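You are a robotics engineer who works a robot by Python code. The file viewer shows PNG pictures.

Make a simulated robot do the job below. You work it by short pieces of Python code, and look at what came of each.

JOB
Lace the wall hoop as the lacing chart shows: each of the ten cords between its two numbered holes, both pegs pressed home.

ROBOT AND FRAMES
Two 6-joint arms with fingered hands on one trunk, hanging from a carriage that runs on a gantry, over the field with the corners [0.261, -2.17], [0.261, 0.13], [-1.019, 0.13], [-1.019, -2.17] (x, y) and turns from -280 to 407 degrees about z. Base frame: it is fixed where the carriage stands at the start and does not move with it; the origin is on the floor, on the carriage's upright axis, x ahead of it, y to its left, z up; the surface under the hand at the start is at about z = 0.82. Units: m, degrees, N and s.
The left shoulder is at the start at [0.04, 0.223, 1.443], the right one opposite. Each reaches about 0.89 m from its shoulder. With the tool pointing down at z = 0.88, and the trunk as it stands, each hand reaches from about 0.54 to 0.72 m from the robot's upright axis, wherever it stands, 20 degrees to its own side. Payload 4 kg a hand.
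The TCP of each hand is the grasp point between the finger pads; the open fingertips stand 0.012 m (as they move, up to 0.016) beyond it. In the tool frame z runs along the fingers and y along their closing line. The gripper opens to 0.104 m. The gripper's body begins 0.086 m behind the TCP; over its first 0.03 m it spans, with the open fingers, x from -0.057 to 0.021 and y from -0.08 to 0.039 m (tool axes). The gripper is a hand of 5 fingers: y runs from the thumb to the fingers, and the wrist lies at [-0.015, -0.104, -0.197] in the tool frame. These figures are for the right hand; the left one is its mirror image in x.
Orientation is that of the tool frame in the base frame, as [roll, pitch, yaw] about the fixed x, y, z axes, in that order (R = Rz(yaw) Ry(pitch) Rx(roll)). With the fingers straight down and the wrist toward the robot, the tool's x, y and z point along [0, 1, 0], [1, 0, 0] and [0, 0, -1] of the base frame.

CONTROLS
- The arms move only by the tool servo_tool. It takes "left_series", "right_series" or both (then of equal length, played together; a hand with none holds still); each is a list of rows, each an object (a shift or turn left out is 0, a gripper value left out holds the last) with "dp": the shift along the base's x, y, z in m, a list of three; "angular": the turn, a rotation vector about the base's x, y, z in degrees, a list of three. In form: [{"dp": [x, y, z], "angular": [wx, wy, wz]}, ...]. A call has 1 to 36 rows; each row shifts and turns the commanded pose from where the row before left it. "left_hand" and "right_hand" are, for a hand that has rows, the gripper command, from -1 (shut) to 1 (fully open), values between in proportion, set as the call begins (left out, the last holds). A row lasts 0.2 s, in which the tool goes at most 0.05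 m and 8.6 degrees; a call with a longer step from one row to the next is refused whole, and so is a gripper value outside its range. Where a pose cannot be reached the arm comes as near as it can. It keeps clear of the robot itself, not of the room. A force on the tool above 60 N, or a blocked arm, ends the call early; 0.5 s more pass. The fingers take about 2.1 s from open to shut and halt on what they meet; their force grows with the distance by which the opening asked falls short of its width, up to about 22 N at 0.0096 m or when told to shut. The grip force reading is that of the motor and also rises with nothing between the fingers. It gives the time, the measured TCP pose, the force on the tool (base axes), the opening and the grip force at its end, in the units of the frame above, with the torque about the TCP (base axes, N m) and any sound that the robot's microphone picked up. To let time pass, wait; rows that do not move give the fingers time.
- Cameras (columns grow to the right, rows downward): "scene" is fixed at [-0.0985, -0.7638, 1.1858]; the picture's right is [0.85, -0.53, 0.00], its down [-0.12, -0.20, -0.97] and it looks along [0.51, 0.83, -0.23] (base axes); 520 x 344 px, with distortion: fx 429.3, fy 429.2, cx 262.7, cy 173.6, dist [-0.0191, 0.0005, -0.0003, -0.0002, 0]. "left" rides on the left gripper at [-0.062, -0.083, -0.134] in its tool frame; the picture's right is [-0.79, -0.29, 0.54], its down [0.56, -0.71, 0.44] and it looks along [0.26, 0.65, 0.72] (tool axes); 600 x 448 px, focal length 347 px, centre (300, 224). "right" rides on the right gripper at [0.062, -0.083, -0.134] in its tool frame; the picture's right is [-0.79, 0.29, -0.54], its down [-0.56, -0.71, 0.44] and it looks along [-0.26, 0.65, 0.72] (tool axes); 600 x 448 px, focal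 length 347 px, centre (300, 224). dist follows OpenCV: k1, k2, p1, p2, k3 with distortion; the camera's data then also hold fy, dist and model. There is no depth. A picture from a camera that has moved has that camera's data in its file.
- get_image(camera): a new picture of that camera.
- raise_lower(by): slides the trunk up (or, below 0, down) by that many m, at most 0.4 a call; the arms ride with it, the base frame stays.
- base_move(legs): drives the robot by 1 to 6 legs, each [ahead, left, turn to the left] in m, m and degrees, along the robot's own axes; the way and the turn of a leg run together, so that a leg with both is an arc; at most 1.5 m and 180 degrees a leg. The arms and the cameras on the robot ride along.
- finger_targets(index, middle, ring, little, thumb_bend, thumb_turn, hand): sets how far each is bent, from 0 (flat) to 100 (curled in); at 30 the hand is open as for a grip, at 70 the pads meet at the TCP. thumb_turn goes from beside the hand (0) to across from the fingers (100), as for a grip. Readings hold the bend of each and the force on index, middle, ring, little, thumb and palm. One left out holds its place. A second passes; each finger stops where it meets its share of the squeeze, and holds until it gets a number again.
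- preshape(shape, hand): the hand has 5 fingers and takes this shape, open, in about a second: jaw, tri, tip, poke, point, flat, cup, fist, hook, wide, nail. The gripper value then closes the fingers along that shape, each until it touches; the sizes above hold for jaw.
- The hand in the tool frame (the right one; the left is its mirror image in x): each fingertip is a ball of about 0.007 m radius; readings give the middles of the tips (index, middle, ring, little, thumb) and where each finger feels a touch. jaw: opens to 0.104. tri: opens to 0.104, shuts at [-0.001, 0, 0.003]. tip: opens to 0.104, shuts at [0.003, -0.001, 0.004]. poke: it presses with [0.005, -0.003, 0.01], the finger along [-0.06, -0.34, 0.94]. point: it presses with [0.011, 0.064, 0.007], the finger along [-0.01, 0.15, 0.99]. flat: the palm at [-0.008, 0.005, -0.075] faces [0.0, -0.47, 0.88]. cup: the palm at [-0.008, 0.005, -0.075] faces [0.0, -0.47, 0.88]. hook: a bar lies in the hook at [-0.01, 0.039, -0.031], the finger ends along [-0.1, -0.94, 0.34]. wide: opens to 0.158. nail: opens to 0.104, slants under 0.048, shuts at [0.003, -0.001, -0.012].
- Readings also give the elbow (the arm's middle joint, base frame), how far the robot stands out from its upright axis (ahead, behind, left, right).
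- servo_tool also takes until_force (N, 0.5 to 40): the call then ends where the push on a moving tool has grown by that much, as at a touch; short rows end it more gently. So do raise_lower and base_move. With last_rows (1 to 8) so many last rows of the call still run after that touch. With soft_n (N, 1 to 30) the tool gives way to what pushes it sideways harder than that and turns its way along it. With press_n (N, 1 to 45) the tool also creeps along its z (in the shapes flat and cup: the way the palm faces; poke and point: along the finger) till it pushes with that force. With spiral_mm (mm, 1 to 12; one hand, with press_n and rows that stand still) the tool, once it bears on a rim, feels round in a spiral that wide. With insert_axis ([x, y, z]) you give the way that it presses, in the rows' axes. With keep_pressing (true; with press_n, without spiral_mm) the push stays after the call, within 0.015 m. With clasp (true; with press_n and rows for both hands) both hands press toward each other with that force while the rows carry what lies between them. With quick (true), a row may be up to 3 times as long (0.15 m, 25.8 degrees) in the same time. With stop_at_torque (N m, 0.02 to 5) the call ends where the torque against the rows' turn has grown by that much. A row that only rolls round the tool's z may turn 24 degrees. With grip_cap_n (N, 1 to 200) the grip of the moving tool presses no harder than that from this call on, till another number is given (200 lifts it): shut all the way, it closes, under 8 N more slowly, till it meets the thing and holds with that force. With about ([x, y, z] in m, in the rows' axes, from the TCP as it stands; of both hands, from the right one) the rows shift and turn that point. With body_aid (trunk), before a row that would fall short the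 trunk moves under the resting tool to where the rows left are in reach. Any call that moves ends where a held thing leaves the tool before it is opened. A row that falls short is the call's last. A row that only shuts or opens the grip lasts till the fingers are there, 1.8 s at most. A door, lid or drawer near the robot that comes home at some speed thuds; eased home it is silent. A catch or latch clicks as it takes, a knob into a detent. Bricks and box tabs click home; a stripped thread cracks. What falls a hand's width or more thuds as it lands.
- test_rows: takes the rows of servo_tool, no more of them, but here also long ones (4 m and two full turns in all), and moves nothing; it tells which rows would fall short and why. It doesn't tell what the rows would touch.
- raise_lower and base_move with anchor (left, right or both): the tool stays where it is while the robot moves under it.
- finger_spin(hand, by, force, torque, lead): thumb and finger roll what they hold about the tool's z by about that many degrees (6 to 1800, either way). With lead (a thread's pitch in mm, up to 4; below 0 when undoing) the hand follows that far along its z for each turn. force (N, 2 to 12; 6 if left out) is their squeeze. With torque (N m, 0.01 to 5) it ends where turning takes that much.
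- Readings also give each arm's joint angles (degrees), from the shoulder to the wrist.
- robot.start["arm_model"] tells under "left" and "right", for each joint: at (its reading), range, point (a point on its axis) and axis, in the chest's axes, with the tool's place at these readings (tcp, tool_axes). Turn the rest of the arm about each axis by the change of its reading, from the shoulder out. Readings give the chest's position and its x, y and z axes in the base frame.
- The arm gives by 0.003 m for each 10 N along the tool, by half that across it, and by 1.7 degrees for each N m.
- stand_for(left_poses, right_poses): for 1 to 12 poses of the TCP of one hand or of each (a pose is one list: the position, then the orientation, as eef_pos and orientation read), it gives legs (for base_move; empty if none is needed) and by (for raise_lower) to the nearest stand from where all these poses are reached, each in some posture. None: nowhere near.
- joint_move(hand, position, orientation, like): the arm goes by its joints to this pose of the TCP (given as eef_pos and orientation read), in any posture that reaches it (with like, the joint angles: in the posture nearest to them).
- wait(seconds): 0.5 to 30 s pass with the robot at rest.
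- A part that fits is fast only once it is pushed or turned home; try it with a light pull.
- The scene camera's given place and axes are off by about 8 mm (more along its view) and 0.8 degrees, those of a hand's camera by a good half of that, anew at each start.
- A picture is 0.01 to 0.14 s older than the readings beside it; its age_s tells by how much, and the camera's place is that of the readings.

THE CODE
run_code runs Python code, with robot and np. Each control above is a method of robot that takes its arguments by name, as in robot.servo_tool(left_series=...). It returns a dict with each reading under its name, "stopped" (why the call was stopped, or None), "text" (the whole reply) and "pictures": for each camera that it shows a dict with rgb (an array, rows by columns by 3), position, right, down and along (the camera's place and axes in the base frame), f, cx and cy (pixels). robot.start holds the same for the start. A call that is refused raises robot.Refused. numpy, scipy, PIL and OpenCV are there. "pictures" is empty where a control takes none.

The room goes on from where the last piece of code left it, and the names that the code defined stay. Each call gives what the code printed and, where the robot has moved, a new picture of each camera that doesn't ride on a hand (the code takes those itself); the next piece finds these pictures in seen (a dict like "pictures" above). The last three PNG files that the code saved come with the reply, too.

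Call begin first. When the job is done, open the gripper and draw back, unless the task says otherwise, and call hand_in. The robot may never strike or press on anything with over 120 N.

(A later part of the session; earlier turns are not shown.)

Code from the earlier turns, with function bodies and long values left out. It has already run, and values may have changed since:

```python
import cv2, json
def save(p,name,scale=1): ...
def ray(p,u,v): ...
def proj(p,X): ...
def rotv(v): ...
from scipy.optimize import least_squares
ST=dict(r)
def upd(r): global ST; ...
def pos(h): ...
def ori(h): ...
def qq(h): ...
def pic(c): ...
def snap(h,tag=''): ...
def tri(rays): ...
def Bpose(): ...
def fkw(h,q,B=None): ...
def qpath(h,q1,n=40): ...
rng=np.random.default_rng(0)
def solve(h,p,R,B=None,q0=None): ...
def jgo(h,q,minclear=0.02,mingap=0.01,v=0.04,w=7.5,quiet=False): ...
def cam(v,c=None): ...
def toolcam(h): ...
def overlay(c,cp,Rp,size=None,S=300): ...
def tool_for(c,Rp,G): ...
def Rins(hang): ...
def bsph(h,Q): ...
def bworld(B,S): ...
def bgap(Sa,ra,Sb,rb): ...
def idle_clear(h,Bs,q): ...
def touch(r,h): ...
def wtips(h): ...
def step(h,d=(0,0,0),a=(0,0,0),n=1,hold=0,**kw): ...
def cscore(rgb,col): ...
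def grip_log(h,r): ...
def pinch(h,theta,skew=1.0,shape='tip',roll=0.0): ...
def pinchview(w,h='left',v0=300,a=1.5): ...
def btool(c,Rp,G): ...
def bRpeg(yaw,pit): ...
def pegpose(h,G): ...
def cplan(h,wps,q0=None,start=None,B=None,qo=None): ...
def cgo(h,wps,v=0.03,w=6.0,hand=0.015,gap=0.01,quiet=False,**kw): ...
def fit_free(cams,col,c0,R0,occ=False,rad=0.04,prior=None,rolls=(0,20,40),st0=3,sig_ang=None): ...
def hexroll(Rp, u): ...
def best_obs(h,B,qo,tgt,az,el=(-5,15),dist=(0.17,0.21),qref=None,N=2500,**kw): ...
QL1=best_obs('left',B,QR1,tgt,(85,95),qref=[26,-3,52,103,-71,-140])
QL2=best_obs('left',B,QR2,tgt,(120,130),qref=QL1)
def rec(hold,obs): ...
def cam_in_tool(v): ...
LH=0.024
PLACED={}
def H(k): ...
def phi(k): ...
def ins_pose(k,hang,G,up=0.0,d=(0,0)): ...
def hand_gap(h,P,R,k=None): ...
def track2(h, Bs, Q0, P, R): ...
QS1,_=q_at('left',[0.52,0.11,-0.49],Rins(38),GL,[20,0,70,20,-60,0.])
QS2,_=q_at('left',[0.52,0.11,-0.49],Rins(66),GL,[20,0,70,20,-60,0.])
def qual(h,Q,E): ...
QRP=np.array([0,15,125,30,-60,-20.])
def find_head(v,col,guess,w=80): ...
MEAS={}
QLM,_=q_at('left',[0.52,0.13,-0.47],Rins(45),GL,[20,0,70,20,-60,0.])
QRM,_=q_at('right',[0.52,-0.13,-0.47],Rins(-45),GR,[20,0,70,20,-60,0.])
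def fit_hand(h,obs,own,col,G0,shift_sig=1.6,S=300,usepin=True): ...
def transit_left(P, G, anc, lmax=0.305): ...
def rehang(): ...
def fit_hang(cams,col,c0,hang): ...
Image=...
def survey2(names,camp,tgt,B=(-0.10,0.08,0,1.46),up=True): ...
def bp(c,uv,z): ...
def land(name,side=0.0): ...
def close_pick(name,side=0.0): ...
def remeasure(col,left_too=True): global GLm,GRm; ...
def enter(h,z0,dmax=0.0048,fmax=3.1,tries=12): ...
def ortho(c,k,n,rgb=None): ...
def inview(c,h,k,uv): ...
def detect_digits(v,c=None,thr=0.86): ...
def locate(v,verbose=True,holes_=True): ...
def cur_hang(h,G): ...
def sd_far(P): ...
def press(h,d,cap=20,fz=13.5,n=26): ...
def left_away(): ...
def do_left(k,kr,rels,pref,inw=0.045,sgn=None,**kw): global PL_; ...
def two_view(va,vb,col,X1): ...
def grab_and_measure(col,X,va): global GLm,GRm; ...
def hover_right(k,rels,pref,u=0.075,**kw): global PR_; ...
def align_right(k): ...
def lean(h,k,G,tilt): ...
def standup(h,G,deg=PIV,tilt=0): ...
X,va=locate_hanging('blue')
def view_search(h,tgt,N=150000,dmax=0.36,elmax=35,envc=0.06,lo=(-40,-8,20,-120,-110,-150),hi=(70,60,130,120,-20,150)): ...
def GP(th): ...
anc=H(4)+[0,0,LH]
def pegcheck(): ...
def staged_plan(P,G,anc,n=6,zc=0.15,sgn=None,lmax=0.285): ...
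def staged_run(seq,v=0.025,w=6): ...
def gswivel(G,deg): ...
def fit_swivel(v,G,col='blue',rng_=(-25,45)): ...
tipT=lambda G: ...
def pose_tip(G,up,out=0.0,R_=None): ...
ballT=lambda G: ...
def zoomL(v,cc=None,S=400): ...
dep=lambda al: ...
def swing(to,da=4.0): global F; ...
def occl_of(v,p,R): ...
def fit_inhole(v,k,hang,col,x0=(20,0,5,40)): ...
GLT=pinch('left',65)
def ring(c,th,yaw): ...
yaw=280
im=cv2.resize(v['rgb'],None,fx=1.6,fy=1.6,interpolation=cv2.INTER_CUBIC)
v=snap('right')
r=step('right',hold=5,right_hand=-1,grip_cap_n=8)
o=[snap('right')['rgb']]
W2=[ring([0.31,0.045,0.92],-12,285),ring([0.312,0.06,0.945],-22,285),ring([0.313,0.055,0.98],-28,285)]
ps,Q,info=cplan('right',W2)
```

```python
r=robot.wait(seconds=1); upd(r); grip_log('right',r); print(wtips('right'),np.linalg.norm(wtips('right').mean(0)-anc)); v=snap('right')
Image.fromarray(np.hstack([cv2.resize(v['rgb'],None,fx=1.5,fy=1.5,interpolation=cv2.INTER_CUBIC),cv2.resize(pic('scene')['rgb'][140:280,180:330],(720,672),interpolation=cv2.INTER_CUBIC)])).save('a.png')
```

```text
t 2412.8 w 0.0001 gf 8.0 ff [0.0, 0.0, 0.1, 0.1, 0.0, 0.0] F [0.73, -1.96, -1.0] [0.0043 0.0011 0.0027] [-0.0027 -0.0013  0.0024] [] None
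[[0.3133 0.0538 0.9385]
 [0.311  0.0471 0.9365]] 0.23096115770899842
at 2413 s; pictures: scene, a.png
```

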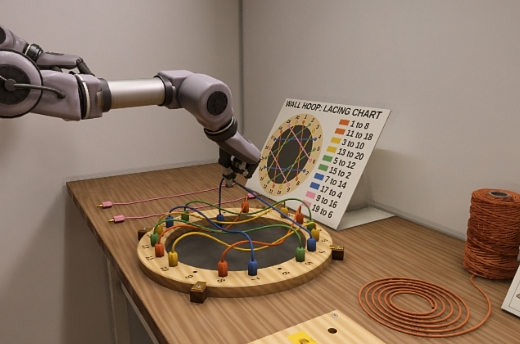

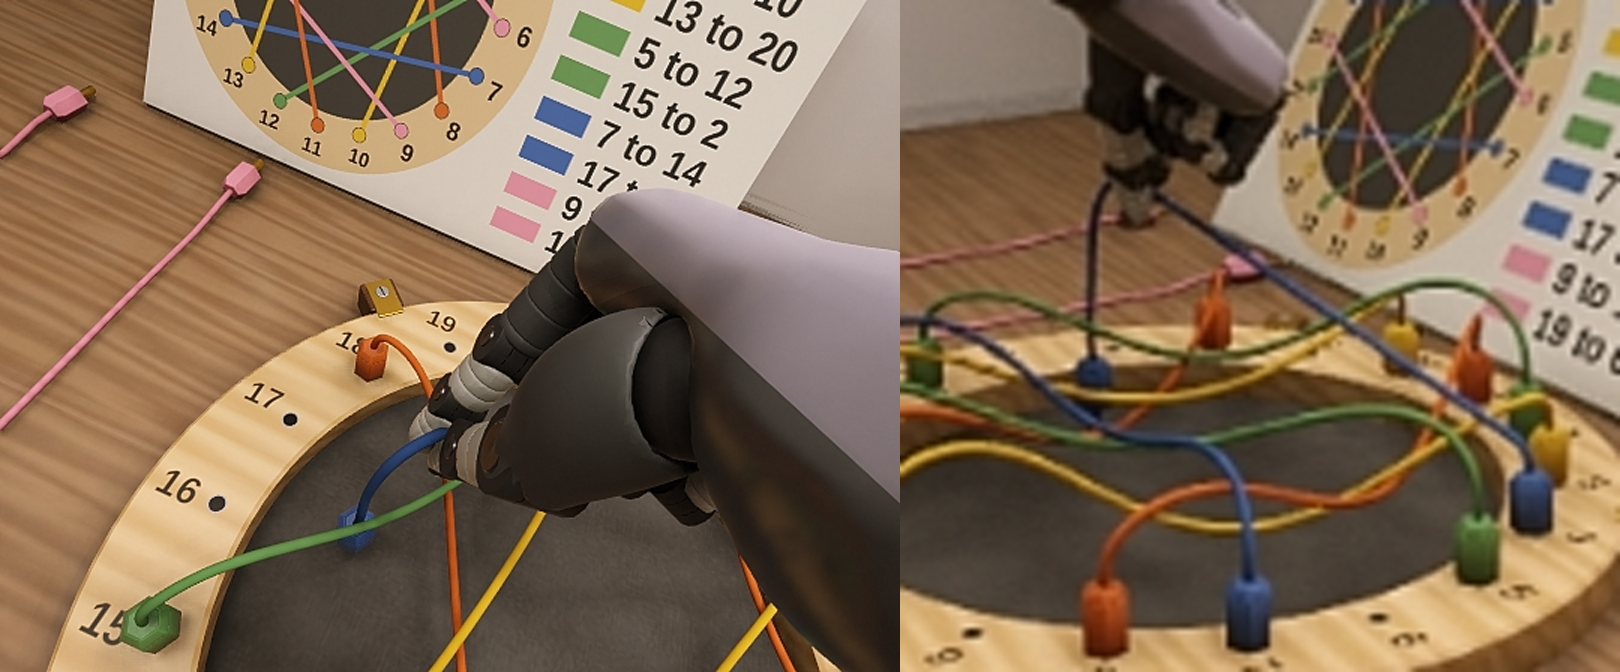

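```python
def arcpt(dz,az,L=0.220): h_=np.sqrt(L*L-dz*dz); return anc+np.array([h_*np.cos(np.radians(az)),h_*np.sin(np.radians(az)),dz])
W2=[ring(arcpt(0.078,107,0.224),-22,285),ring(arcpt(0.105,106,0.224),-28,283),ring(arcpt(0.13,106,0.222),-33,281),ring(arcpt(0.155,108),-38,279)]
ps,Q,info=cplan('right',W2); print(info,Q[-1].round())
r=cgo('right',W2,v=0.006,w=2,quiet=True); r=robot.wait(seconds=1); upd(r); grip_log('right',r); v=snap('right')
Image.fromarray(np.hstack([cv2.resize(v['rgb'],None,fx=1.5,fy=1.5,interpolation=cv2.INTER_CUBIC),cv2.resize(pic('scene')['rgb'][120:260,180:330],(720,672),interpolation=cv2.INTER_CUBIC)])).save('a.png')
```

```text
{'e': 0.0, 'jump': 2.5, 'mg': 19.4, 'cd': 0.099, 'q2': 14.3, 'arm': 0.221, 'hand': 0.097, 'gap': 0.355} [ 34.  10.  69.  35. -67.  21.]
t 2419.6 w 0.0001 gf 8.3 ff [0.0, 0.0, 0.1, 0.0, 0.0, 0.0] F [0.0, 0.0, -0.03] [0.0043 0.0011 0.0027] [-0.0027 -0.0013  0.0024] [] None
at 2420 s; pictures: scene, a.png
```

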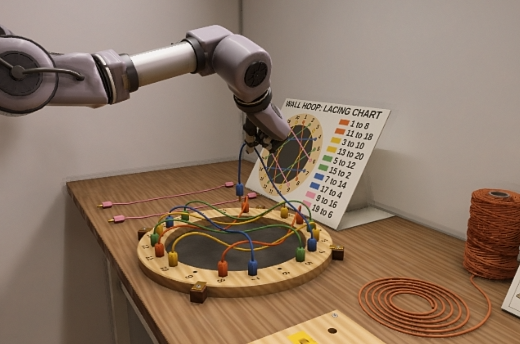

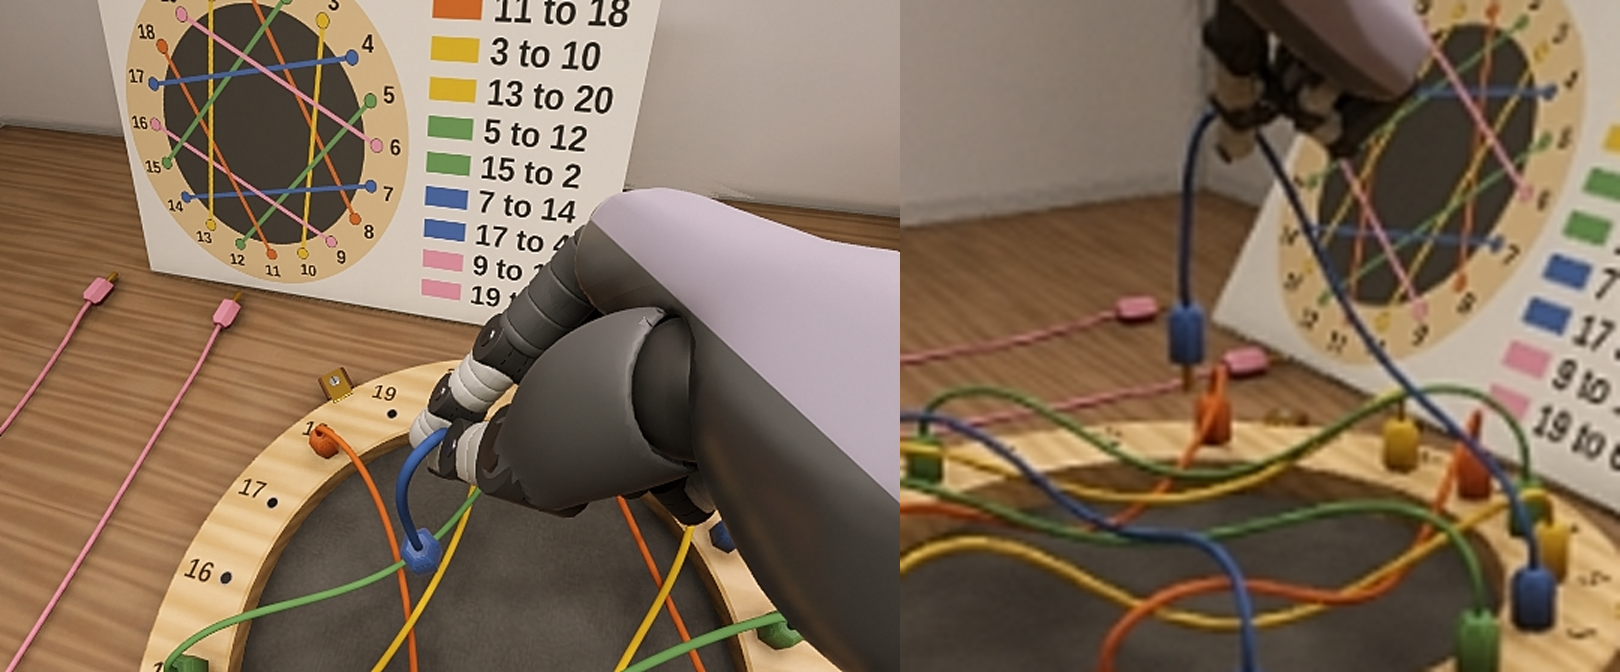

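```python
PF=arcpt(0.188,113,0.214); cgo('right',[ring(PF,-52,275)],v=0.006,w=2,quiet=True); upd(robot.wait(seconds=2)); print(PF,qq('right'))
vr=snap('right'); pr,Rr_,cr,n=locate(vr); guess=PF+[0,0.022,-0.08]; ur,_m=find_head(vr,'blue',guess,60); o_,d_=ray(cr,*ur); X=o_+d_*((guess[2]-o_[2])/d_[2]); print(X)
N=12000; p,R=pos('right'),ori('right'); Bs=np.c_[rng.uniform(-0.42,-0.2,N),rng.uniform(-0.1,0.122,N),rng.uniform(-25,10,N),rng.uniform(1.38,1.53,N)]
sr,QR_=track2('right',Bs,np.tile([30,0,70,40,-70,20.],(N,1)),[np.tile(p,(N,1))],[np.tile(R,(N,1,1))])
hl=Bs[:,2]+rng.uniform(35,95,N); RH=bRpeg(hl,np.full(N,90.)); p1,R1=btool(np.tile(X,(N,1)),RH,GLT)
sl,QL_=track2('left',Bs,np.tile(QLM,(N,1)),[p1-0.02*R1[:,:,2]+0.06*RH[:,:,2],p1-0.03*R1[:,:,2]+0.015*RH[:,:,2],p1],[R1,R1,R1]); i=np.where(np.minimum(sr,sl)>0.3)[0]
SR,rR=bsph('right',QR_[-1][i]); g=np.min([bgap(*bsph('left',Q[i]),SR,rR) for Q in QL_],0); sc=np.minimum.reduce([sr[i],sl[i],g/0.03])-0.1*np.linalg.norm((Bs[i]-Bpose())*[1,1,0.008,0.5],axis=1)
for j in np.argsort(-sc)[:5]: k=i[j]; print(sc[j].round(2),sr[k].round(2),sl[k].round(2),Bs[k].round(3),round(hl[k]),g[j].round(3),QR_[-1][k].round(),QL_[2][k].round())
k=i[sc.argmax()]; B2=Bs[k]; HL=hl[k]; qL0=QL_[0][k]; save(vr,'a.png',1.2)
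```

```text
[ 0.3374 -0.0652  1.054 ] [ 34.3  20.2  66.6  56.6 -65.6  22.6]
locate right [16, 17] [19] med px 0.17 vs reading mm [-0.9  0.2  0.4]
[ 0.3142 -0.0596  0.974 ]
0.39 0.5 0.42 [-0.388 -0.086 -0.889  1.389] 80 0.012 [ 50. -14.  48.  27. -59.  27.] [ 44. -15.  50.   2. -59.  19.]
0.38 0.41 0.59 [-0.371 -0.086 -3.879  1.457] 80 0.013 [ 52. -16.  33.  32. -48.  17.] [ 38. -12.  49.   4. -52.  19.]
0.38 0.6 0.4 [-0.373 -0.039 -4.92   1.455] 81 0.013 [ 53. -12.  33.  36. -51.  14.] [ 40. -16.  45.  -1. -49.  24.]
0.37 0.58 0.47 [-0.359 -0.067 -2.622  1.49 ] 79 0.012 [ 48. -13.  36.  35. -48.  14.] [ 40. -15.  39.   4. -44.  17.]
0.36 0.56 0.38 [-0.408 -0.097  0.411  1.41 ] 88 0.018 [ 58. -12.  31.  32. -49.  22.] [ 49. -16.  37.  -3. -49.  30.]
at 2425 s; pictures: scene, a.png
```

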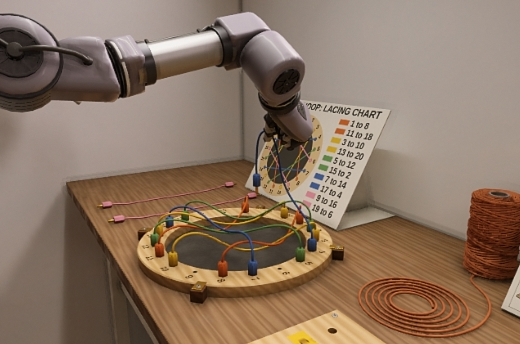

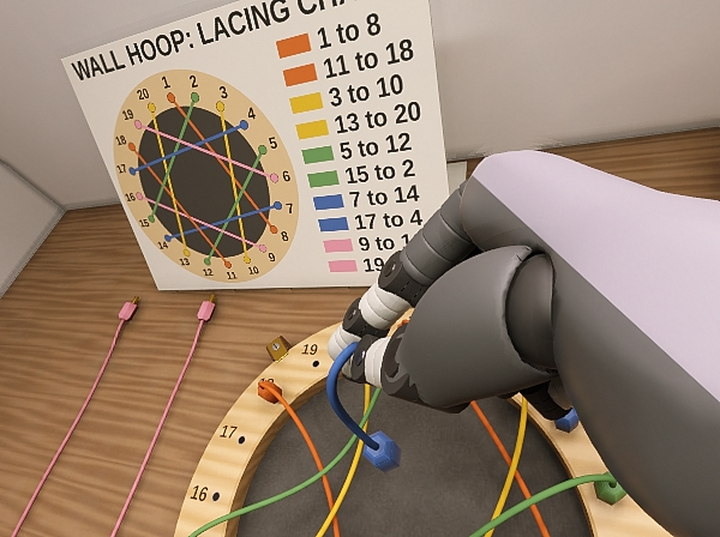

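```python
vs_=snap('scene'); print({k:v for k,v in vs_.items() if k!='rgb'})
def scam(x):
    Rc=np.array([vs_['right'],vs_['down'],vs_['along']]).T; Rc=Rc@rotv(x[3:]); return dict(position=np.array(vs_['position'])+x[:3],right=Rc[:,0],down=Rc[:,1],along=Rc[:,2],f=vs_['f'],cx=vs_['cx']-0.5,cy=vs_['cy']-0.5)
def head_px(rgb,col,uv,w=9):
    s=np.clip(cscore(rgb,col),0,1).astype(np.float32); m=cv2.GaussianBlur(cv2.blur(s,(7,11)),(0,0),1.2); x0,y0=int(uv[0])-w,int(uv[1])-w; sub=m[y0:y0+2*w+1,x0:x0+2*w+1]; j=np.unravel_index(sub.argmax(),sub.shape)
    wt=np.clip(sub-0.85*sub.max(),0,None); yy,xx=np.mgrid[:2*w+1,:2*w+1]; return np.array([(wt*xx).sum()/wt.sum()+x0,(wt*yy).sum()/wt.sum()+y0])
ks=[k for k in PLACED if PLACED[k] in('blue','green')]; Pk=np.array([H(k)+[0,0,0.012] for k in ks]); U=np.array([head_px(vs_['rgb'],PLACED[k],proj(scam(np.zeros(6)),P_)) for k,P_ in zip(ks,Pk)])
o=least_squares(lambda x:np.r_[((proj(scam(x),Pk)-U)/0.7).ravel(),x[:3]/0.008,x[3:]/0.8],np.zeros(6),loss='soft_l1'); SCX=o.x; cs_=scam(SCX); print((proj(cs_,Pk)-U).round(1).tolist())
us=head_px(vs_['rgb'],'blue',proj(cs_,X)); X,er=tri([ray(cs_,*us),ray(cr,*ur)]); print(us,X,er)
res2=[]
for thR,yawF in [(-52,275),(-62,275),(-62,262),(-70,268)]:
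  for thL in (58,65):
    G_=pinch('left',thL); N=5000; p,R=ring(PF,thR,yawF); Bs=np.c_[rng.uniform(-0.42,-0.2,N),rng.uniform(-0.12,0.122,N),rng.uniform(-25,10,N),rng.uniform(1.36,1.53,N)]
    sr,QR_=track2('right',Bs,np.tile([30,0,70,40,-70,20.],(N,1)),[np.tile(p,(N,1))],[np.tile(R,(N,1,1))])
    hl=Bs[:,2]+rng.uniform(35,95,N); RH=bRpeg(hl,np.full(N,90.)); p1,R1=btool(np.tile(X,(N,1)),RH,G_)
    sl,QL_=track2('left',Bs,np.tile(QLM,(N,1)),[p1-0.02*R1[:,:,2]+0.06*RH[:,:,2],p1-0.02*R1[:,:,2]+0.02*RH[:,:,2],p1],[R1,R1,R1]); i=np.where(np.minimum(sr,sl)>0.3)[0]
    if not len(i): continue
    SR,rR=bsph('right',QR_[-1][i]); g=np.min([bgap(*bsph('left',Q[i]),SR,rR) for Q in QL_],0); sc=np.minimum.reduce([sr[i],sl[i],g/0.03]); j=sc.argmax(); k=i[j]
    print(thR,yawF,thL,sc[j].round(2),sr[k].round(2),sl[k].round(2),Bs[k].round(3),round(hl[k]),g[j].round(3),QR_[-1][k].round(),QL_[2][k].round()); res2.append(dict(sc=sc[j],thR=thR,yawF=yawF,thL=thL,B=Bs[k],hl=hl[k],qL0=QL_[0][k]))
```

```text
{'position': array([-0.0985, -0.7638,  1.1858]), 'right': array([ 0.851 , -0.5252,  0.    ]), 'down': array([-0.1226, -0.1986, -0.9724]), 'along': array([ 0.5107,  0.8275, -0.2334]), 'f': 429.3, 'cx': 262.7, 'cy': 173.6, 'fy': 429.2, 'dist': array([-0.0191,  0.0005, -0.0003, -0.0002,  0.    ]), 'model': 'radial', 'age_s': 0.101, 'h': 'scene', 'tag': '', 'i': 419}
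[[-0.2, 0.4], [0.6, 0.5], [11.1, -11.8], [-0.0, -3.1], [-0.2, -0.1], [-0.3, 0.5], [-0.8, 0.4]]
[255.9613 178.6472] [ 0.3156 -0.0573  0.967 ] [0.08, 0.08]
-52 275 58 0.58 0.62 0.58 [-0.393 -0.001 -7.438  1.376] 72 0.022 [ 60. -12.  34.  36. -59.  18.] [ 47. -13.  47.  13. -59.  17.]
-52 275 65 0.5 0.5 0.5 [-0.394 -0.113  0.335  1.438] 87 0.021 [ 56. -14.  29.  32. -46.  21.] [ 46. -14.  37.   0. -46.  25.]
-62 275 58 0.67 0.7 0.68 [-0.377 -0.057 -3.225  1.409] 69 0.02 [ 50. -10.  42.  44. -57.  20.] [ 47. -11.  42.  20. -58.   7.]
-62 275 65 0.52 0.52 0.58 [-0.358 -0.09  -3.719  1.449] 81 0.017 [ 48. -14.  39.  43. -51.  16.] [ 35. -13.  55.   3. -55.  20.]
-62 262 58 0.61 0.68 0.62 [ -0.384   0.065 -12.092   1.374] 61 0.018 [ 51. -11.  47.  39. -57.  27.] [ 52. -12.  39.  19. -59.   9.]
-62 262 65 0.52 0.52 0.54 [-0.343  0.001 -8.999  1.525] 73 0.015 [ 44. -11.  33.  49. -40.  10.] [ 41. -13.  31.   6. -36.  15.]
-70 268 58 0.65 0.65 0.68 [-0.321 -0.034 -5.642  1.52 ] 67 0.02 [ 39.  -8.  39.  61. -46.   6.] [ 39. -10.  37.  24. -46.  -1.]
-70 268 65 0.53 0.69 0.55 [-0.346 -0.094 -0.79   1.493] 76 0.016 [ 39. -11.  45.  53. -43.  15.] [ 39. -13.  41.   9. -46.   9.]
at 2425 s; pictures: none, as the robot has not moved
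```

```python
RG=res2[2]; GLT=pinch('left',58); HL=RG['hl']
for r_ in (-15,0,15,30): print(r_,(np.array(hand_gap('left',*ins_pose(17,phi(17)+r_,GLT,0),17))*1000).round())
cgo('right',[ring(PF,-62,275)],v=0.006,w=2,quiet=True); p0=pos('right')
for f in (0.5,1.0):
    B=Bpose(); Bn=B+(RG['B']-B)*f; d=rotv([0,0,-B[2]])[:2,:2]@(Bn[:2]-B[:2])
    r=robot.base_move(legs=[[float(d[0]),float(d[1]),0],[0,0,float(Bn[2]-B[2])]],anchor='right'); upd(r); print(r['stopped'],Bpose().round(3),((pos('right')-p0)*1000).round(1),r['right_contact_force'],qq('right'))
    if r['stopped']: break
else:
    r=robot.raise_lower(by=float(RG['B'][3]-Bpose()[3]),anchor='right'); upd(r); print(r['stopped'],Bpose().round(3),((pos('right')-p0)*1000).round(1))
    vr=snap('right'); cr=locate(vr)[2]; vs_=snap('scene'); ur,_m=find_head(vr,'blue',X,70); us=head_px(vs_['rgb'],'blue',proj(cs_,X)); X,er=tri([ray(cs_,*us),ray(cr,*ur)]); print(X,er)
    P,R=tool_for(X,Rins(HL),GLT); hvL=Rins(HL)[:,2]; q,e=solve('left',P-0.02*R[:,2]+0.09*hvL,R,None,RG['qL0']); print(q,e,qpath('left',q)[1:]); jgo('left',q,v=0.02); upd(robot.wait(seconds=2))
    va=snap('left'); Image.fromarray(np.hstack([va['rgb'],overlay(cam(va),X,Rins(HL),S=448)])).save('a.png')
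```

```text
-15 [ 11.   4. 123.]
0 [ 13.  11. 139.]
15 [ 13.  17. 143.]
30 [ 13.  23. 148.]
None [-0.374  0.032  3.038  1.436] [-0.8  1.1  1.8] [0.3, -0.6, 0.1] [ 42.7   4.9  52.9  54.7 -62.1  19. ]
None [-0.378 -0.058 -3.113  1.434] [0.3 1.8 1.1] [1.1, 0.1, -0.2] [ 54.5  -9.8  30.3  48.8 -51.6  12.8]
None [-0.377 -0.058 -3.124  1.412] [-0.1  1.8  1.1]
locate right [16, 17] [] med px 0.11 vs reading mm [-1.3 -0.2  0.1]
[ 0.3144 -0.056   0.9677] [0.07, 0.07]
[ 58.7949  -1.0607  24.399   32.848  -55.911   -4.713 ] 8.186670368719528e-07 (array([0.2223, 0.1222]), np.float64(0.09990422021662118))
left jgo None q [ 58.4  -1.1  25.7  32.3 -56.8  -4. ] dq 1.3 t 2440.0
Traceback (most recent call last):
  File "code222", line 12, in <module>
    va=snap('left'); Image.fromarray(np.hstack([va['rgb'],overlay(cam(va),X,Rins(HL),S=448)])).save('a.png')
                                                          ~~~~~~~^^^^^^^^^^^^^^^^^^^^^^^^^^
  File "code22", line 39, in overlay
    for P in pegpts(cp,Rp): cv2.polylines(im,[np.round(f(hull(proj(c,P)))).astype(np.int32)],True,(0,255,255),1)
             ~~~~~~^^^^^^^
  File "code34", line 5, in pegpts
    head=np.vstack([ring*RH+[LH/2,0,0],ring*RH+[-LH/2+CH,0,0],ring*RB+[-LH/2,0,0]])
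                    ~~~~^~~
ValueError: operands could not be broadcast together with shapes (6,3) (5000,3,3)
at 2442 s; pictures: scene
```

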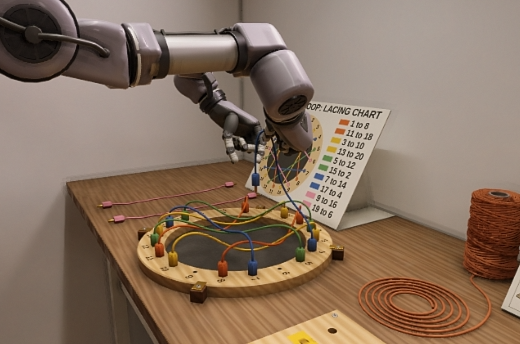

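```python
import dis,types,builtins
def gnames(co):
    s={i.argval for i in dis.get_instructions(co) if i.opname=='LOAD_GLOBAL'}
    for c in co.co_consts:
        if isinstance(c,types.CodeType): s|=gnames(c)
    return s
use={}
for n,f in list(globals().items()):
    fs=[f] if isinstance(f,types.FunctionType) else [m for m in vars(f).values() if isinstance(m,types.FunctionType)] if isinstance(f,type) and n in('PV','PV2','Arm') else []
    for g in fs:
        if g.__globals__ is globals():
            for x in gnames(g.__code__): use.setdefault(x,[]).append(n)
for x in sorted(use):
    if x in globals() and not callable(globals()[x]) and not isinstance(globals()[x],types.ModuleType):
        val=globals()[x]; print(x,type(val).__name__,getattr(val,'shape',''),(val if np.isscalar(val) else ''),use[x][:3])
```

```text
AM dict   ['Arm']
ARM dict   ['path_check', 'spheres', 'fkw']
B_ST ndarray (4,)  ['to_station', 'rehang']
CAL dict   ['cam', 'toolcam']
CAMP dict   ['lookpose', 'cam', 'toolcam']
CAMR dict   ['lookpose', 'cam', 'toolcam']
CEN ndarray (2,)  ['staged_plan']
CH float  0.004 ['pegpts']
CP ndarray (3,)  ['gswivel']
CV list   ['fit']
D list   ['fit']
DIG ndarray (20, 3)  ['locate', 'ortho', 'inview']
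DN ndarray (3,)  ['view_hanging', 'rehang']
DROP float  0.3144 ['grab', 'rehang']
F ndarray (3,)  ['swing']
GG dict   ['jgo2']
GL tuple   ['lift_wps', 'plan_pick', 'finish_pick']
GLm tuple   ['enter', 'do_left', 'remeasure']
GR tuple   ['view_hanging', 'grab', 'measure_fit']
GRm tuple   ['enter', 'grab_and_measure', 'do_right']
GT tuple   ['drag']
GV tuple   ['plan_pick']
HC ndarray (2,)  ['sd_ring', 'sd_near', 'calib_views']
HG int  -43 ['view_hanging', 'grab', 'rehang']
HOLE ndarray (20, 3)  ['H', 'locate', 'locate0']
HP ndarray (5,)  ['fit']
HSP dict   ['spheres', 'bsph', 'observers']
HS_NAIL ndarray (20, 4)  ['setshape']
HS_TIP ndarray (20, 4)  ['setshape']
IDX list   ['Arm', 'qq']
KEYS set   ['extra']
LH float  0.024 ['pegpts', 'ins_pose', 'plan_insert']
LP float  0.014 ['pegpts', 'tip_of', 'align']
MASK dict   ['detect', 'survey', 'survey2']
MEAS dict   ['measure', 'measure_fit', 'align']
PEG dict   ['approach_pick', 'finish_pick', 'lift']
PIV int  22 ['plan_left']
PLACED dict   ['hand_gap', 'locate', 'release']
PL_ dict   ['do_left']
PR_ dict   ['do_right', 'seat_right', 'hover_right']
QL1 ndarray (6,)  ['measure', 'remeasure']
QL2 ndarray (6,)  ['measure']
QL2b ndarray (6,)  ['measure', 'remeasure']
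QLH ndarray (6,)  ['to_station', 'rehang']
QLM ndarray (6,)  ['measure', 'plan_right', 'goto_right']
QLW ndarray (6,)  ['survey', 'survey2', 'left_away']
QR1 ndarray (6,)  ['measure', 'remeasure']
QR2 ndarray (6,)  ['measure', 'remeasure']
QRM ndarray (6,)  ['measure', 'rehang', 'remeasure']
QRP ndarray (6,)  ['plan_pick', 'approach_pick', 'plan_left']
QS1 ndarray (6,)  ['measure']
QS2 ndarray (6,)  ['measure', 'rehang']
RB float  0.0062 ['pegpts']
RELG float  -0.52 ['release']
RES float  0.0003 ['ortho', 'detect_digits']
RH ndarray (5000, 3, 3)  ['pegpts']
RP float  0.0029 ['pegpts']
Rh ndarray (3, 3)  ['pose_tip']
SEEDS list   ['sols']
ST dict   ['pos', 'ori', 'qq']
TPL dict   ['detect_digits']
UP ndarray (3,)  ['descend', 'plan_pick', 'finish_pick']
VIEWS list   ['snap', 'T', 'ownafter']
WT float  0.78 ['cam']
YW float  0.712 ['sd_far']
ZH float64 () 0.8420271275342655 ['sd_near', 'calib_views', 'hand_gap']
ZP float  0.8278 ['fit_flat', 'lift_wps', 'approach_pick']
ZT float  0.82 ['sd_near']
ZTOP float  1.53 ['plan_pick', 'lift', 'to_station']
al0 float  49.0 ['swing']
anc ndarray (3,)  ['arcpt']
axw ndarray (3,)  ['swing']
cl dict   ['sv']
hang float64 () -263.0 ['pose_tip']
rng Generator   ['calib_views', 'observers', 'randB']
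robot Robot <function Robot.__getattr__.<locals>.call at 0x7fd74f61ae80>  ['pic', 'move', 'snap']
rv ndarray (3,)  ['swing']
state dict   ['swing']
vs_ dict   ['scam']
at 2442 s; pictures: none, as the robot has not moved
```

```python
import linecache,re
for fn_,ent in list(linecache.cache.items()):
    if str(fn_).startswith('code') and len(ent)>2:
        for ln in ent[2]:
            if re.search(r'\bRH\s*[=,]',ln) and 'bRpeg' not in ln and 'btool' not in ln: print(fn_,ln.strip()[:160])
RH=0.009
Image.fromarray(np.hstack([va['rgb'],overlay(cam(va),X,Rins(HL),S=448)])).save('a.png')
```

```text
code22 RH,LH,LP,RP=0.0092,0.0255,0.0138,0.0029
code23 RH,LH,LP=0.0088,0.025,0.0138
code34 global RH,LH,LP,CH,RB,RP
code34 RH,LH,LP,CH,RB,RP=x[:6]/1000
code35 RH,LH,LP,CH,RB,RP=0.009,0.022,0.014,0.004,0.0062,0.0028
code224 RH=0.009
at 2442 s; pictures: a.png
```

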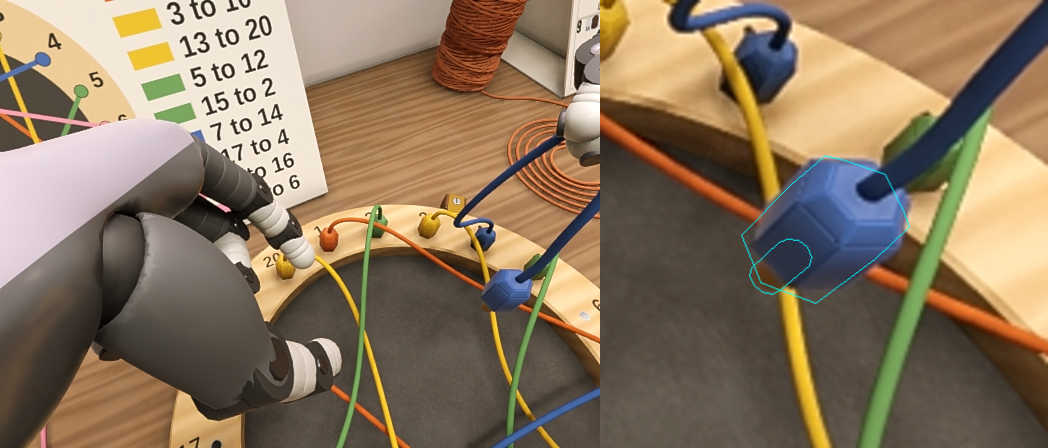

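```python
step('left',hold=2,left_hand=-0.3)
ca=dict(locate(va)[2],rgb=va['rgb']); vr=snap('right'); cr=dict(locate(vr)[2],rgb=vr['rgb'])
c_,R_,sc=fit_free([ca,cr],'blue',X,Rins(HL),sig_ang=3); print(c_,((c_-X)*1000).round(1),sc,R_[:,0].round(3),'flat off',hexroll(R_,Rins(HL)[:,1]))
out=[overlay(ca,c_,R_,S=350),overlay(cr,c_,R_,S=350)]; X=0.5*(X+c_)
P,R=tool_for(X,Rins(HL),GLT); cgo('left',[(P-0.02*R[:,2]+0.025*hvL,R)],v=0.012,gap=0.005,quiet=True); upd(robot.wait(seconds=0.5)); vb=snap('left'); cb=dict(locate(vb)[2],rgb=vb['rgb'])
c_,R_,sc=fit_hang([cb],'blue',X,HL); print(((c_-X)*1000).round(1),sc,'flat off',hexroll(R_,Rins(HL)[:,1])); out.append(overlay(cb,c_,R_,S=350))
P,R=tool_for(c_+[0,0,0.001],Rins(HL),GLT); cgo('left',[(P-0.008*R[:,2]+0.01*hvL,R),(P,R)],v=0.008,gap=0.005,quiet=True); upd(robot.wait(seconds=0.5)); vc=snap('left'); pc,Rc2,cc,n=locate(vc); cc=dict(cc,rgb=vc['rgb'])
c3,R3,sc=fit_hang([cc],'blue',c_,HL); d=c3+[0,0,0.001]-(pc+Rc2@GLT[0]); print('centre by',(d*1000).round(1),sc,'flat off',hexroll(R3,Rins(HL)[:,1])); out.append(overlay(cc,c3,R3,S=350))
out.append(cv2.resize(pic('scene')['rgb'][150:200,230:280],(350,350),interpolation=cv2.INTER_CUBIC))
Image.fromarray(np.hstack(out)).save('a.png')
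```

```text
locate left [6] [] med px 0.06 vs reading mm [ 0.3  0.2 -0.1]
locate right [16, 17] [] med px 0.09 vs reading mm [-1.1 -0.2  0.2]
[ 0.3147 -0.0563  0.9694] [ 0.4 -0.4  1.6] 6.18072356819104 [ 0.002 -0.031 -1.   ] flat off 9.362494137505394
locate left [6] [6] med px 0.08 vs reading mm [ 0.9 -0.  -0.2]
[ 0.2 -0.6  0. ] 11.248019364159193 flat off 8.816499112133005
locate left [6] [6] med px 0.06 vs reading mm [-0.  -0.4  0.1]
centre by [-0.4 -0.3  0.1] 11.062506112698046 flat off 5.823054609917733
at 2448 s; pictures: scene, a.png
```

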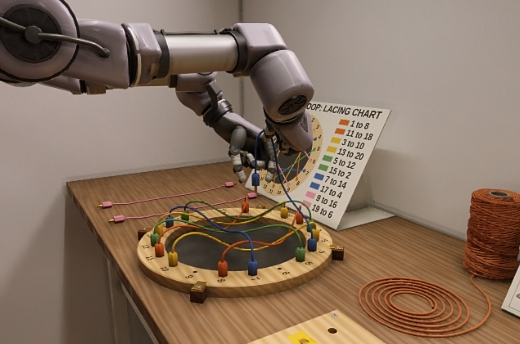

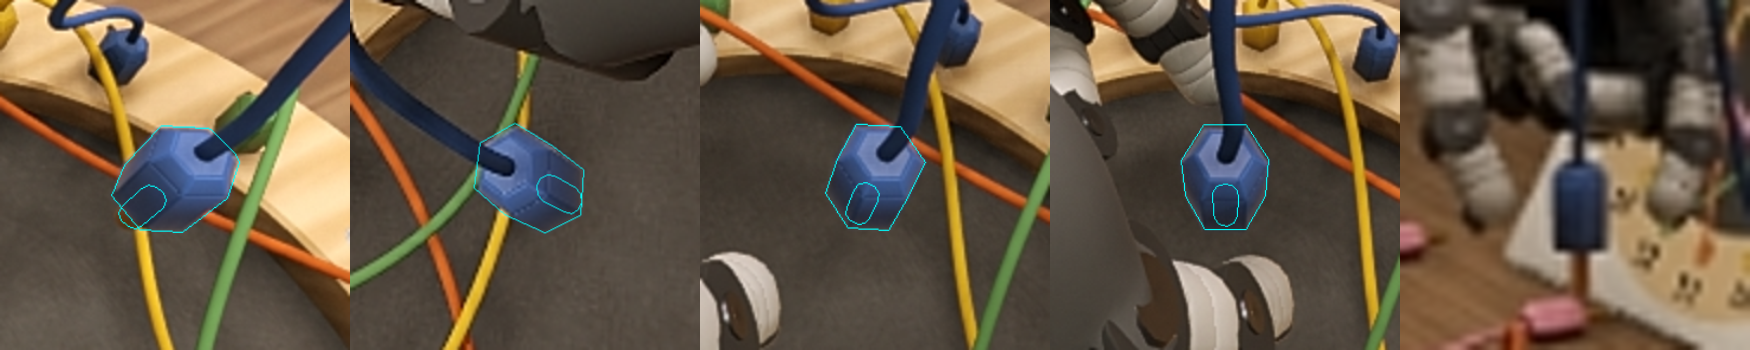

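```python
step('left',d,hold=3,left_hand=-0.5); out=[cv2.resize(pinchview(snap('left'),'left',a=1.1),(350,350))]
r=step('left',hold=3,left_hand=-1,grip_cap_n=4); r=step('left',hold=3); grip_log('left',r)
r=step('left',hold=4,left_hand=-1,grip_cap_n=14); grip_log('left',r); vown=snap('left'); out.append(overlay(dict(toolcam('left'),rgb=vown['rgb']),*GLT,S=350))
o0=rec('left','right'); out.append(overlay(cam_in_tool(o0),*GLT,S=350)); out.append(cv2.resize(pic('scene')['rgb'][150:200,230:280],(350,350),interpolation=cv2.INTER_CUBIC))
Image.fromarray(np.hstack(out)).save('a.png')
```

```text
t 2451.8 w 0.0113 gf 4.0 ff [3.7, 0.0, 0.0, 0.0, 3.7, 0.1] F [-0.2, 0.11, -0.38] [-0.0069  0.0117  0.004 ] [ 0.0007 -0.0139  0.0028] ['left_touch: [[-0.0054, 0.0071, 0.0041], -, -, -, [-0.0019, -0.0088, 0.0027]]'] None
t 2452.9 w 0.0093 gf 14.0 ff [12.8, 0.0, 0.1, 0.0, 12.8, 0.1] F [-0.17, 0.17, 0.11] [-0.006   0.0106  0.0037] [ 0.0009 -0.0131  0.0032] ['left_touch: [[-0.0042, 0.0073, 0.0042], -, -, -, [-0.0016, -0.0077, 0.003]]'] None
at 2453 s; pictures: scene, a.png
```

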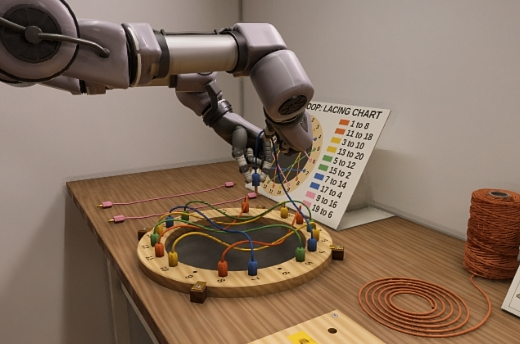

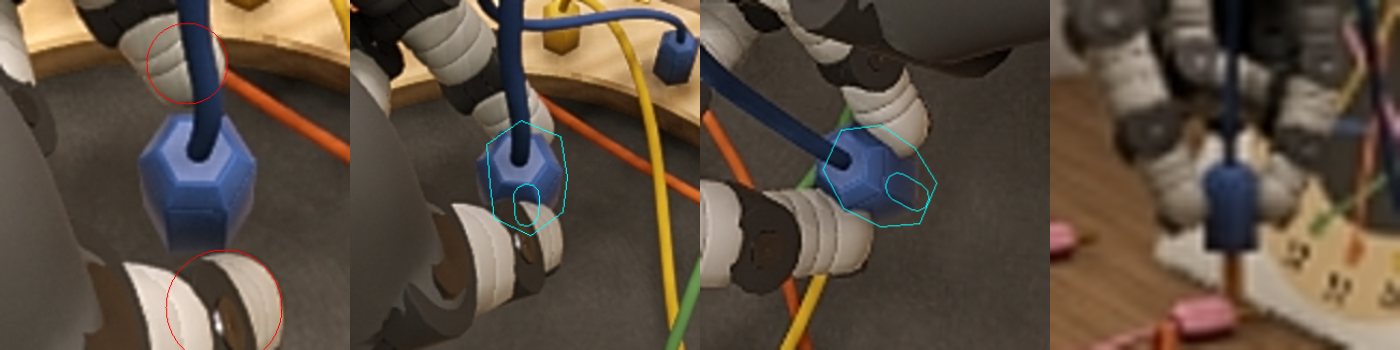

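```python
r=step('right',hold=6,right_hand=-0.3); R=ori('right')
r=step('right',-0.05*R[:,2]+[0,0,0.01],n=8,hold=2,until_force=2.5); print(r['stopped'],r['right_contact_force']); o1=rec('left','right')
Image.fromarray(np.hstack([cv2.resize(o1['rgb'],None,fx=1.5,fy=1.5,interpolation=cv2.INTER_CUBIC),cv2.resize(pic('scene')['rgb'][110:250,190:340],(720,672),interpolation=cv2.INTER_CUBIC)])).save('a.png')
```

```text
None [0.9, -0.3, 0.6]
at 2459 s; pictures: scene, a.png
```

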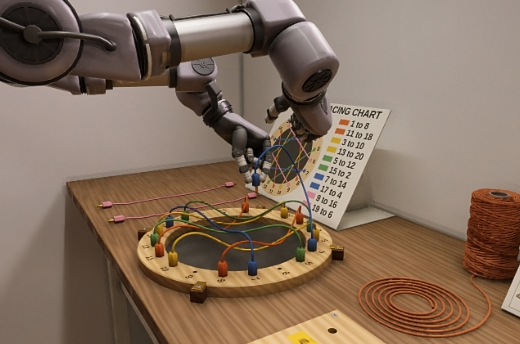

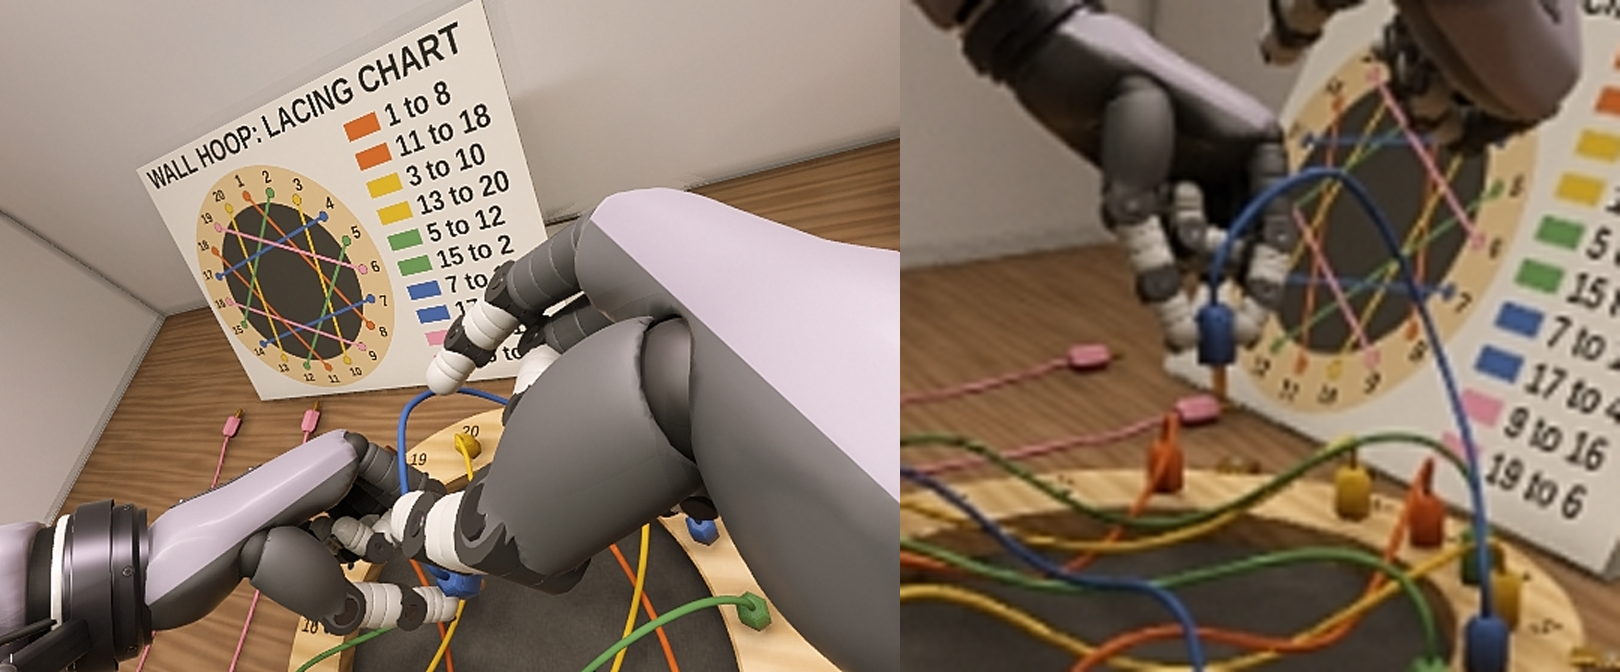

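```python
step('right',[-0.03,-0.05,0.01],n=4)
cgo('left',[tool_for(np.array([0.30,0.055,0.99]),Rins(HL),GLT)],v=0.012,w=3,quiet=True); tgt=pegpose('left',GLT)[0]+[0,0,-0.005]
obs=[]
for az in [(255,285),(195,228)]:
    q=best_obs('right',Bpose(),qq('left'),tgt,az=az,el=(-8,18),dist=(0.19,0.25),N=7000); print(qpath('right',q)[1:])
    jgo('right',q,v=0.02,quiet=True); obs.append(rec('left','right'))
vown=snap('left'); GLm,im=fit_hand('left',obs,vown,'blue',GLT,S=400); MEAS['l']=(obs[0],obs[1],vown); Image.fromarray(im).save('a.png')
```

```text
Traceback (most recent call last):
  File "code228", line 5, in <module>
    q=best_obs('right',Bpose(),qq('left'),tgt,az=az,el=(-8,18),dist=(0.19,0.25),N=7000); print(qpath('right',q)[1:])
  File "code59", line 4, in best_obs
    sq=qual(h,O['Q'],np.zeros(len(O['Q']))); qref=qq(h) if qref is None else qref
              ~^^^^^
TypeError: 'NoneType' object is not subscriptable
at 2463 s; pictures: scene
```

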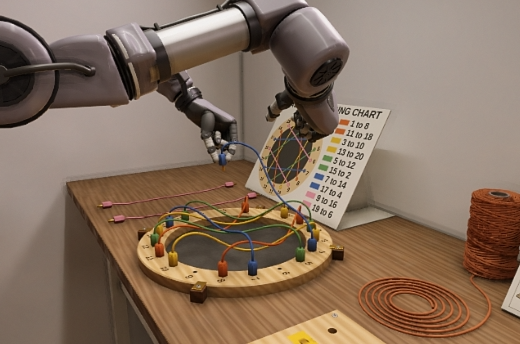

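```python
Bt=np.array([-0.385,0.065,-3.1,1.40]); q,e=solve('left',pos('left'),ori('left'),Bt,qq('left')); print(q,e,qual('left',q[None],np.array([e])),idle_clear('right',Bt[None],qq('right')))
for az in [(245,285),(195,232)]:
    try: best_obs('right',Bt,q,tgt,az=az,el=(-8,20),dist=(0.19,0.25),N=7000)
    except TypeError: print(az,'none')
```

```text
[ 43.9434 -12.7136  53.177   16.8519 -65.059    9.9866] 5.469839700604961e-06 [0.5715] [0.2204]
right [ 40.  -2.  39.  60. -73.  33.] 0.67 247.0 18.0 0.198 [119. 147.]
right [ 27.  -5.  61.  50. -60.  24.] 0.99 231.0 19.0 0.202 [138. 131.]
at 2463 s; pictures: none, as the robot has not moved
```

```python
for nm,ql,qr in [('1',QS1,QL1),('2',QS2,QL2)]:
    p,R=fkw('left',ql,np.array([0,0,0,0.])); S,r=bsph('right',qr[None]); print(nm,(p+R@GLT[0]).round(3),(R@GLT[1])[:,0].round(2),'right lowest',(S[0,:,2]-r).min().round(3),S[0,np.argmin(S[0,:,2]-r)].round(2),ql.round(),qr.round())
print(QRM.round())
N=4000; Bs=np.c_[rng.uniform(-0.45,-0.2,N),rng.uniform(-0.15,0.12,N),rng.uniform(-15,10,N),rng.uniform(1.35,1.53,N)]; m=np.full(N,9.)
for ql,qr in [(QS1,QL1),(QS2,QL2),(QS2,QL1),(QS2,QRM),(QS1,QRM)]:
    p,R=fkw('left',ql,np.array([0,0,0,0.])); bk=bworld(Bs,np.tile(p+R@GLT[0],(N,1,1)))[:,0]
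    m=np.minimum.reduce([m,0.27-np.linalg.norm(bk-anc,axis=1),idle_clear('right',Bs,qr)-0.085,idle_clear('left',Bs,ql)-0.085,np.linalg.norm((bk-anc)[:,:2],axis=1)-0.13])
k=np.argmax(np.minimum(m,0.01)-0.02*np.linalg.norm((Bs-Bpose())*[1,1,0.008,0.5],axis=1)); print(Bs[k],m[k],m.max())
```

```text
1 [ 0.512  0.104 -0.502] [-0.06 -0.09 -0.99] right lowest -0.495 [ 0.51 -0.1  -0.48] [ 29.  -0.  64.  46. -90. -29.] [  31.   -4.   51.   98.  -81. -150.]
2 [ 0.516  0.101 -0.502] [-0.01 -0.11 -0.99] right lowest -0.548 [ 0.44 -0.15 -0.5 ] [ 15.  -2.  85.  38. -76.  -4.] [  19.   -4.   51.  123.  -68. -144.]
[ 20.  -2.  87.  32. -88. -18.]
[-0.2935 -0.0275 -9.7976  1.5192] 0.01037173822115399 0.030211732071142194
at 2463 s; pictures: none, as the robot has not moved
```

```python
Bm_=Bs[k]; jgo('right',QRP,quiet=True); transit_left(dict(B=Bm_,qup=QS2),GLT,anc,lmax=0.29)
jgo('right',QRM,quiet=True); jgo('left',QS1,v=0.02,quiet=True); jgo('right',QL1,quiet=True); l1=rec('left','right'); vown=snap('left'); jgo('left',QS2,v=0.02,quiet=True); jgo('right',QL2,quiet=True); l2=rec('left','right'); jgo('right',QRM,quiet=True); jgo('right',QRP,quiet=True)
GLm,im=fit_hand('left',[l1,l2],vown,'blue',GLT,S=400); MEAS['l']=(l1,l2,vown); Image.fromarray(im).save('a.png')
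t=np.array(ST['left_fingertips'])[[0,4]]; print('tips above hoop when home',(LH/2-(t-GLm[0])@GLm[1][:,0]).round(4))
```

```text
transit margin 0.012 txaz
left in hand: d [1.1 0.1 2.9] tip [ 1.  -2.2  4.1] tilt [-2.6 -5. ] roll 36 shifts [-0.   0.9 -0.5 -0.2] score [6.5, 11.4, 4.2]
tips above hoop when home [0.012  0.0139]
at 2490 s; pictures: scene, a.png
```

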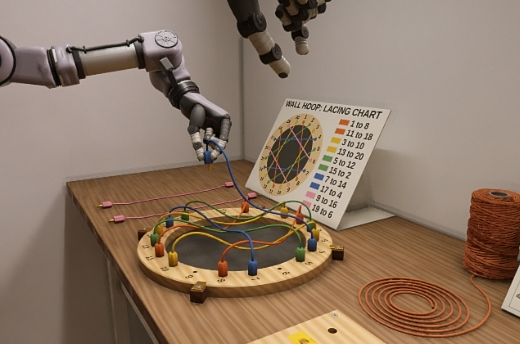

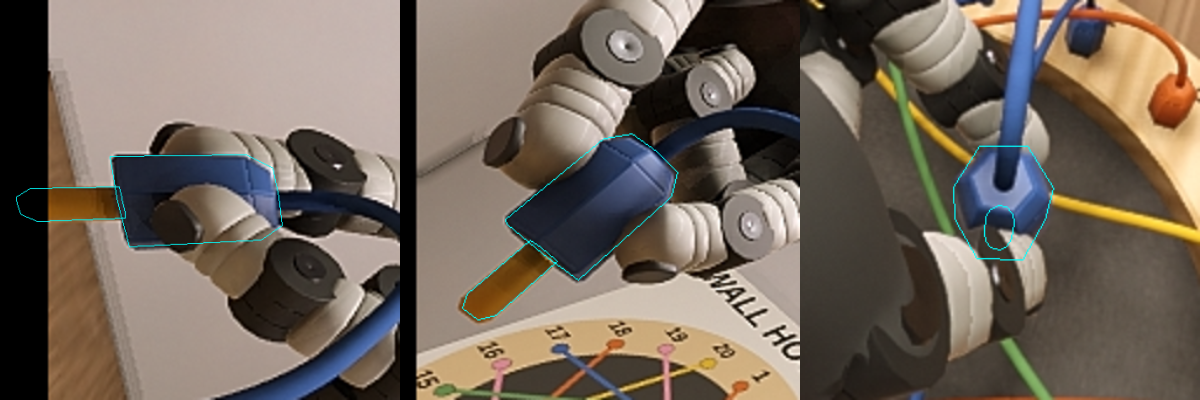

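```python
PIV=0
try: z0=do_left(17,4,[15,22,30],22,N=8000,inw=0.05)
finally: PIV=22
print(ST['left_finger forces'],ST['left_contact_force'],touch(ST,'left'))
```

```text
left plan 17 B [ -0.266  -0.046 -12.44    1.476] rel 22.0 score 1.55 q [ 13.  10.  65.  28. -44.  29.] [ 14.  10.  63.  29. -42.  27.] gaps [ 11.  17. 141.]
transit margin 0.012 xtaz
  drift px [0.1 0.4] ncc 0.78 side mm 0.2 pivot deg -0.0
  tip over hole 17 [-2.  -0.4  8. ] marks 3 reading [-0.5  0.1  7.7]
  tip over hole 17 [0.5 0.2 5.1] marks 4 reading [0.7 0.3 5. ]
  tip over hole 17 [-0.  -0.3  2.3] marks 4 reading [-0.3 -0.8  4.1]
[13.1, 0.0, 0.0, 0.1, 13.2, 0.0] [0.1, 0.0, 0.0] ['left_touch: [[-0.0041, 0.0065, 0.0037], -, -, -, [0.0006, -0.0068, 0.0036]]']
at 2502 s; pictures: scene, a.png
```

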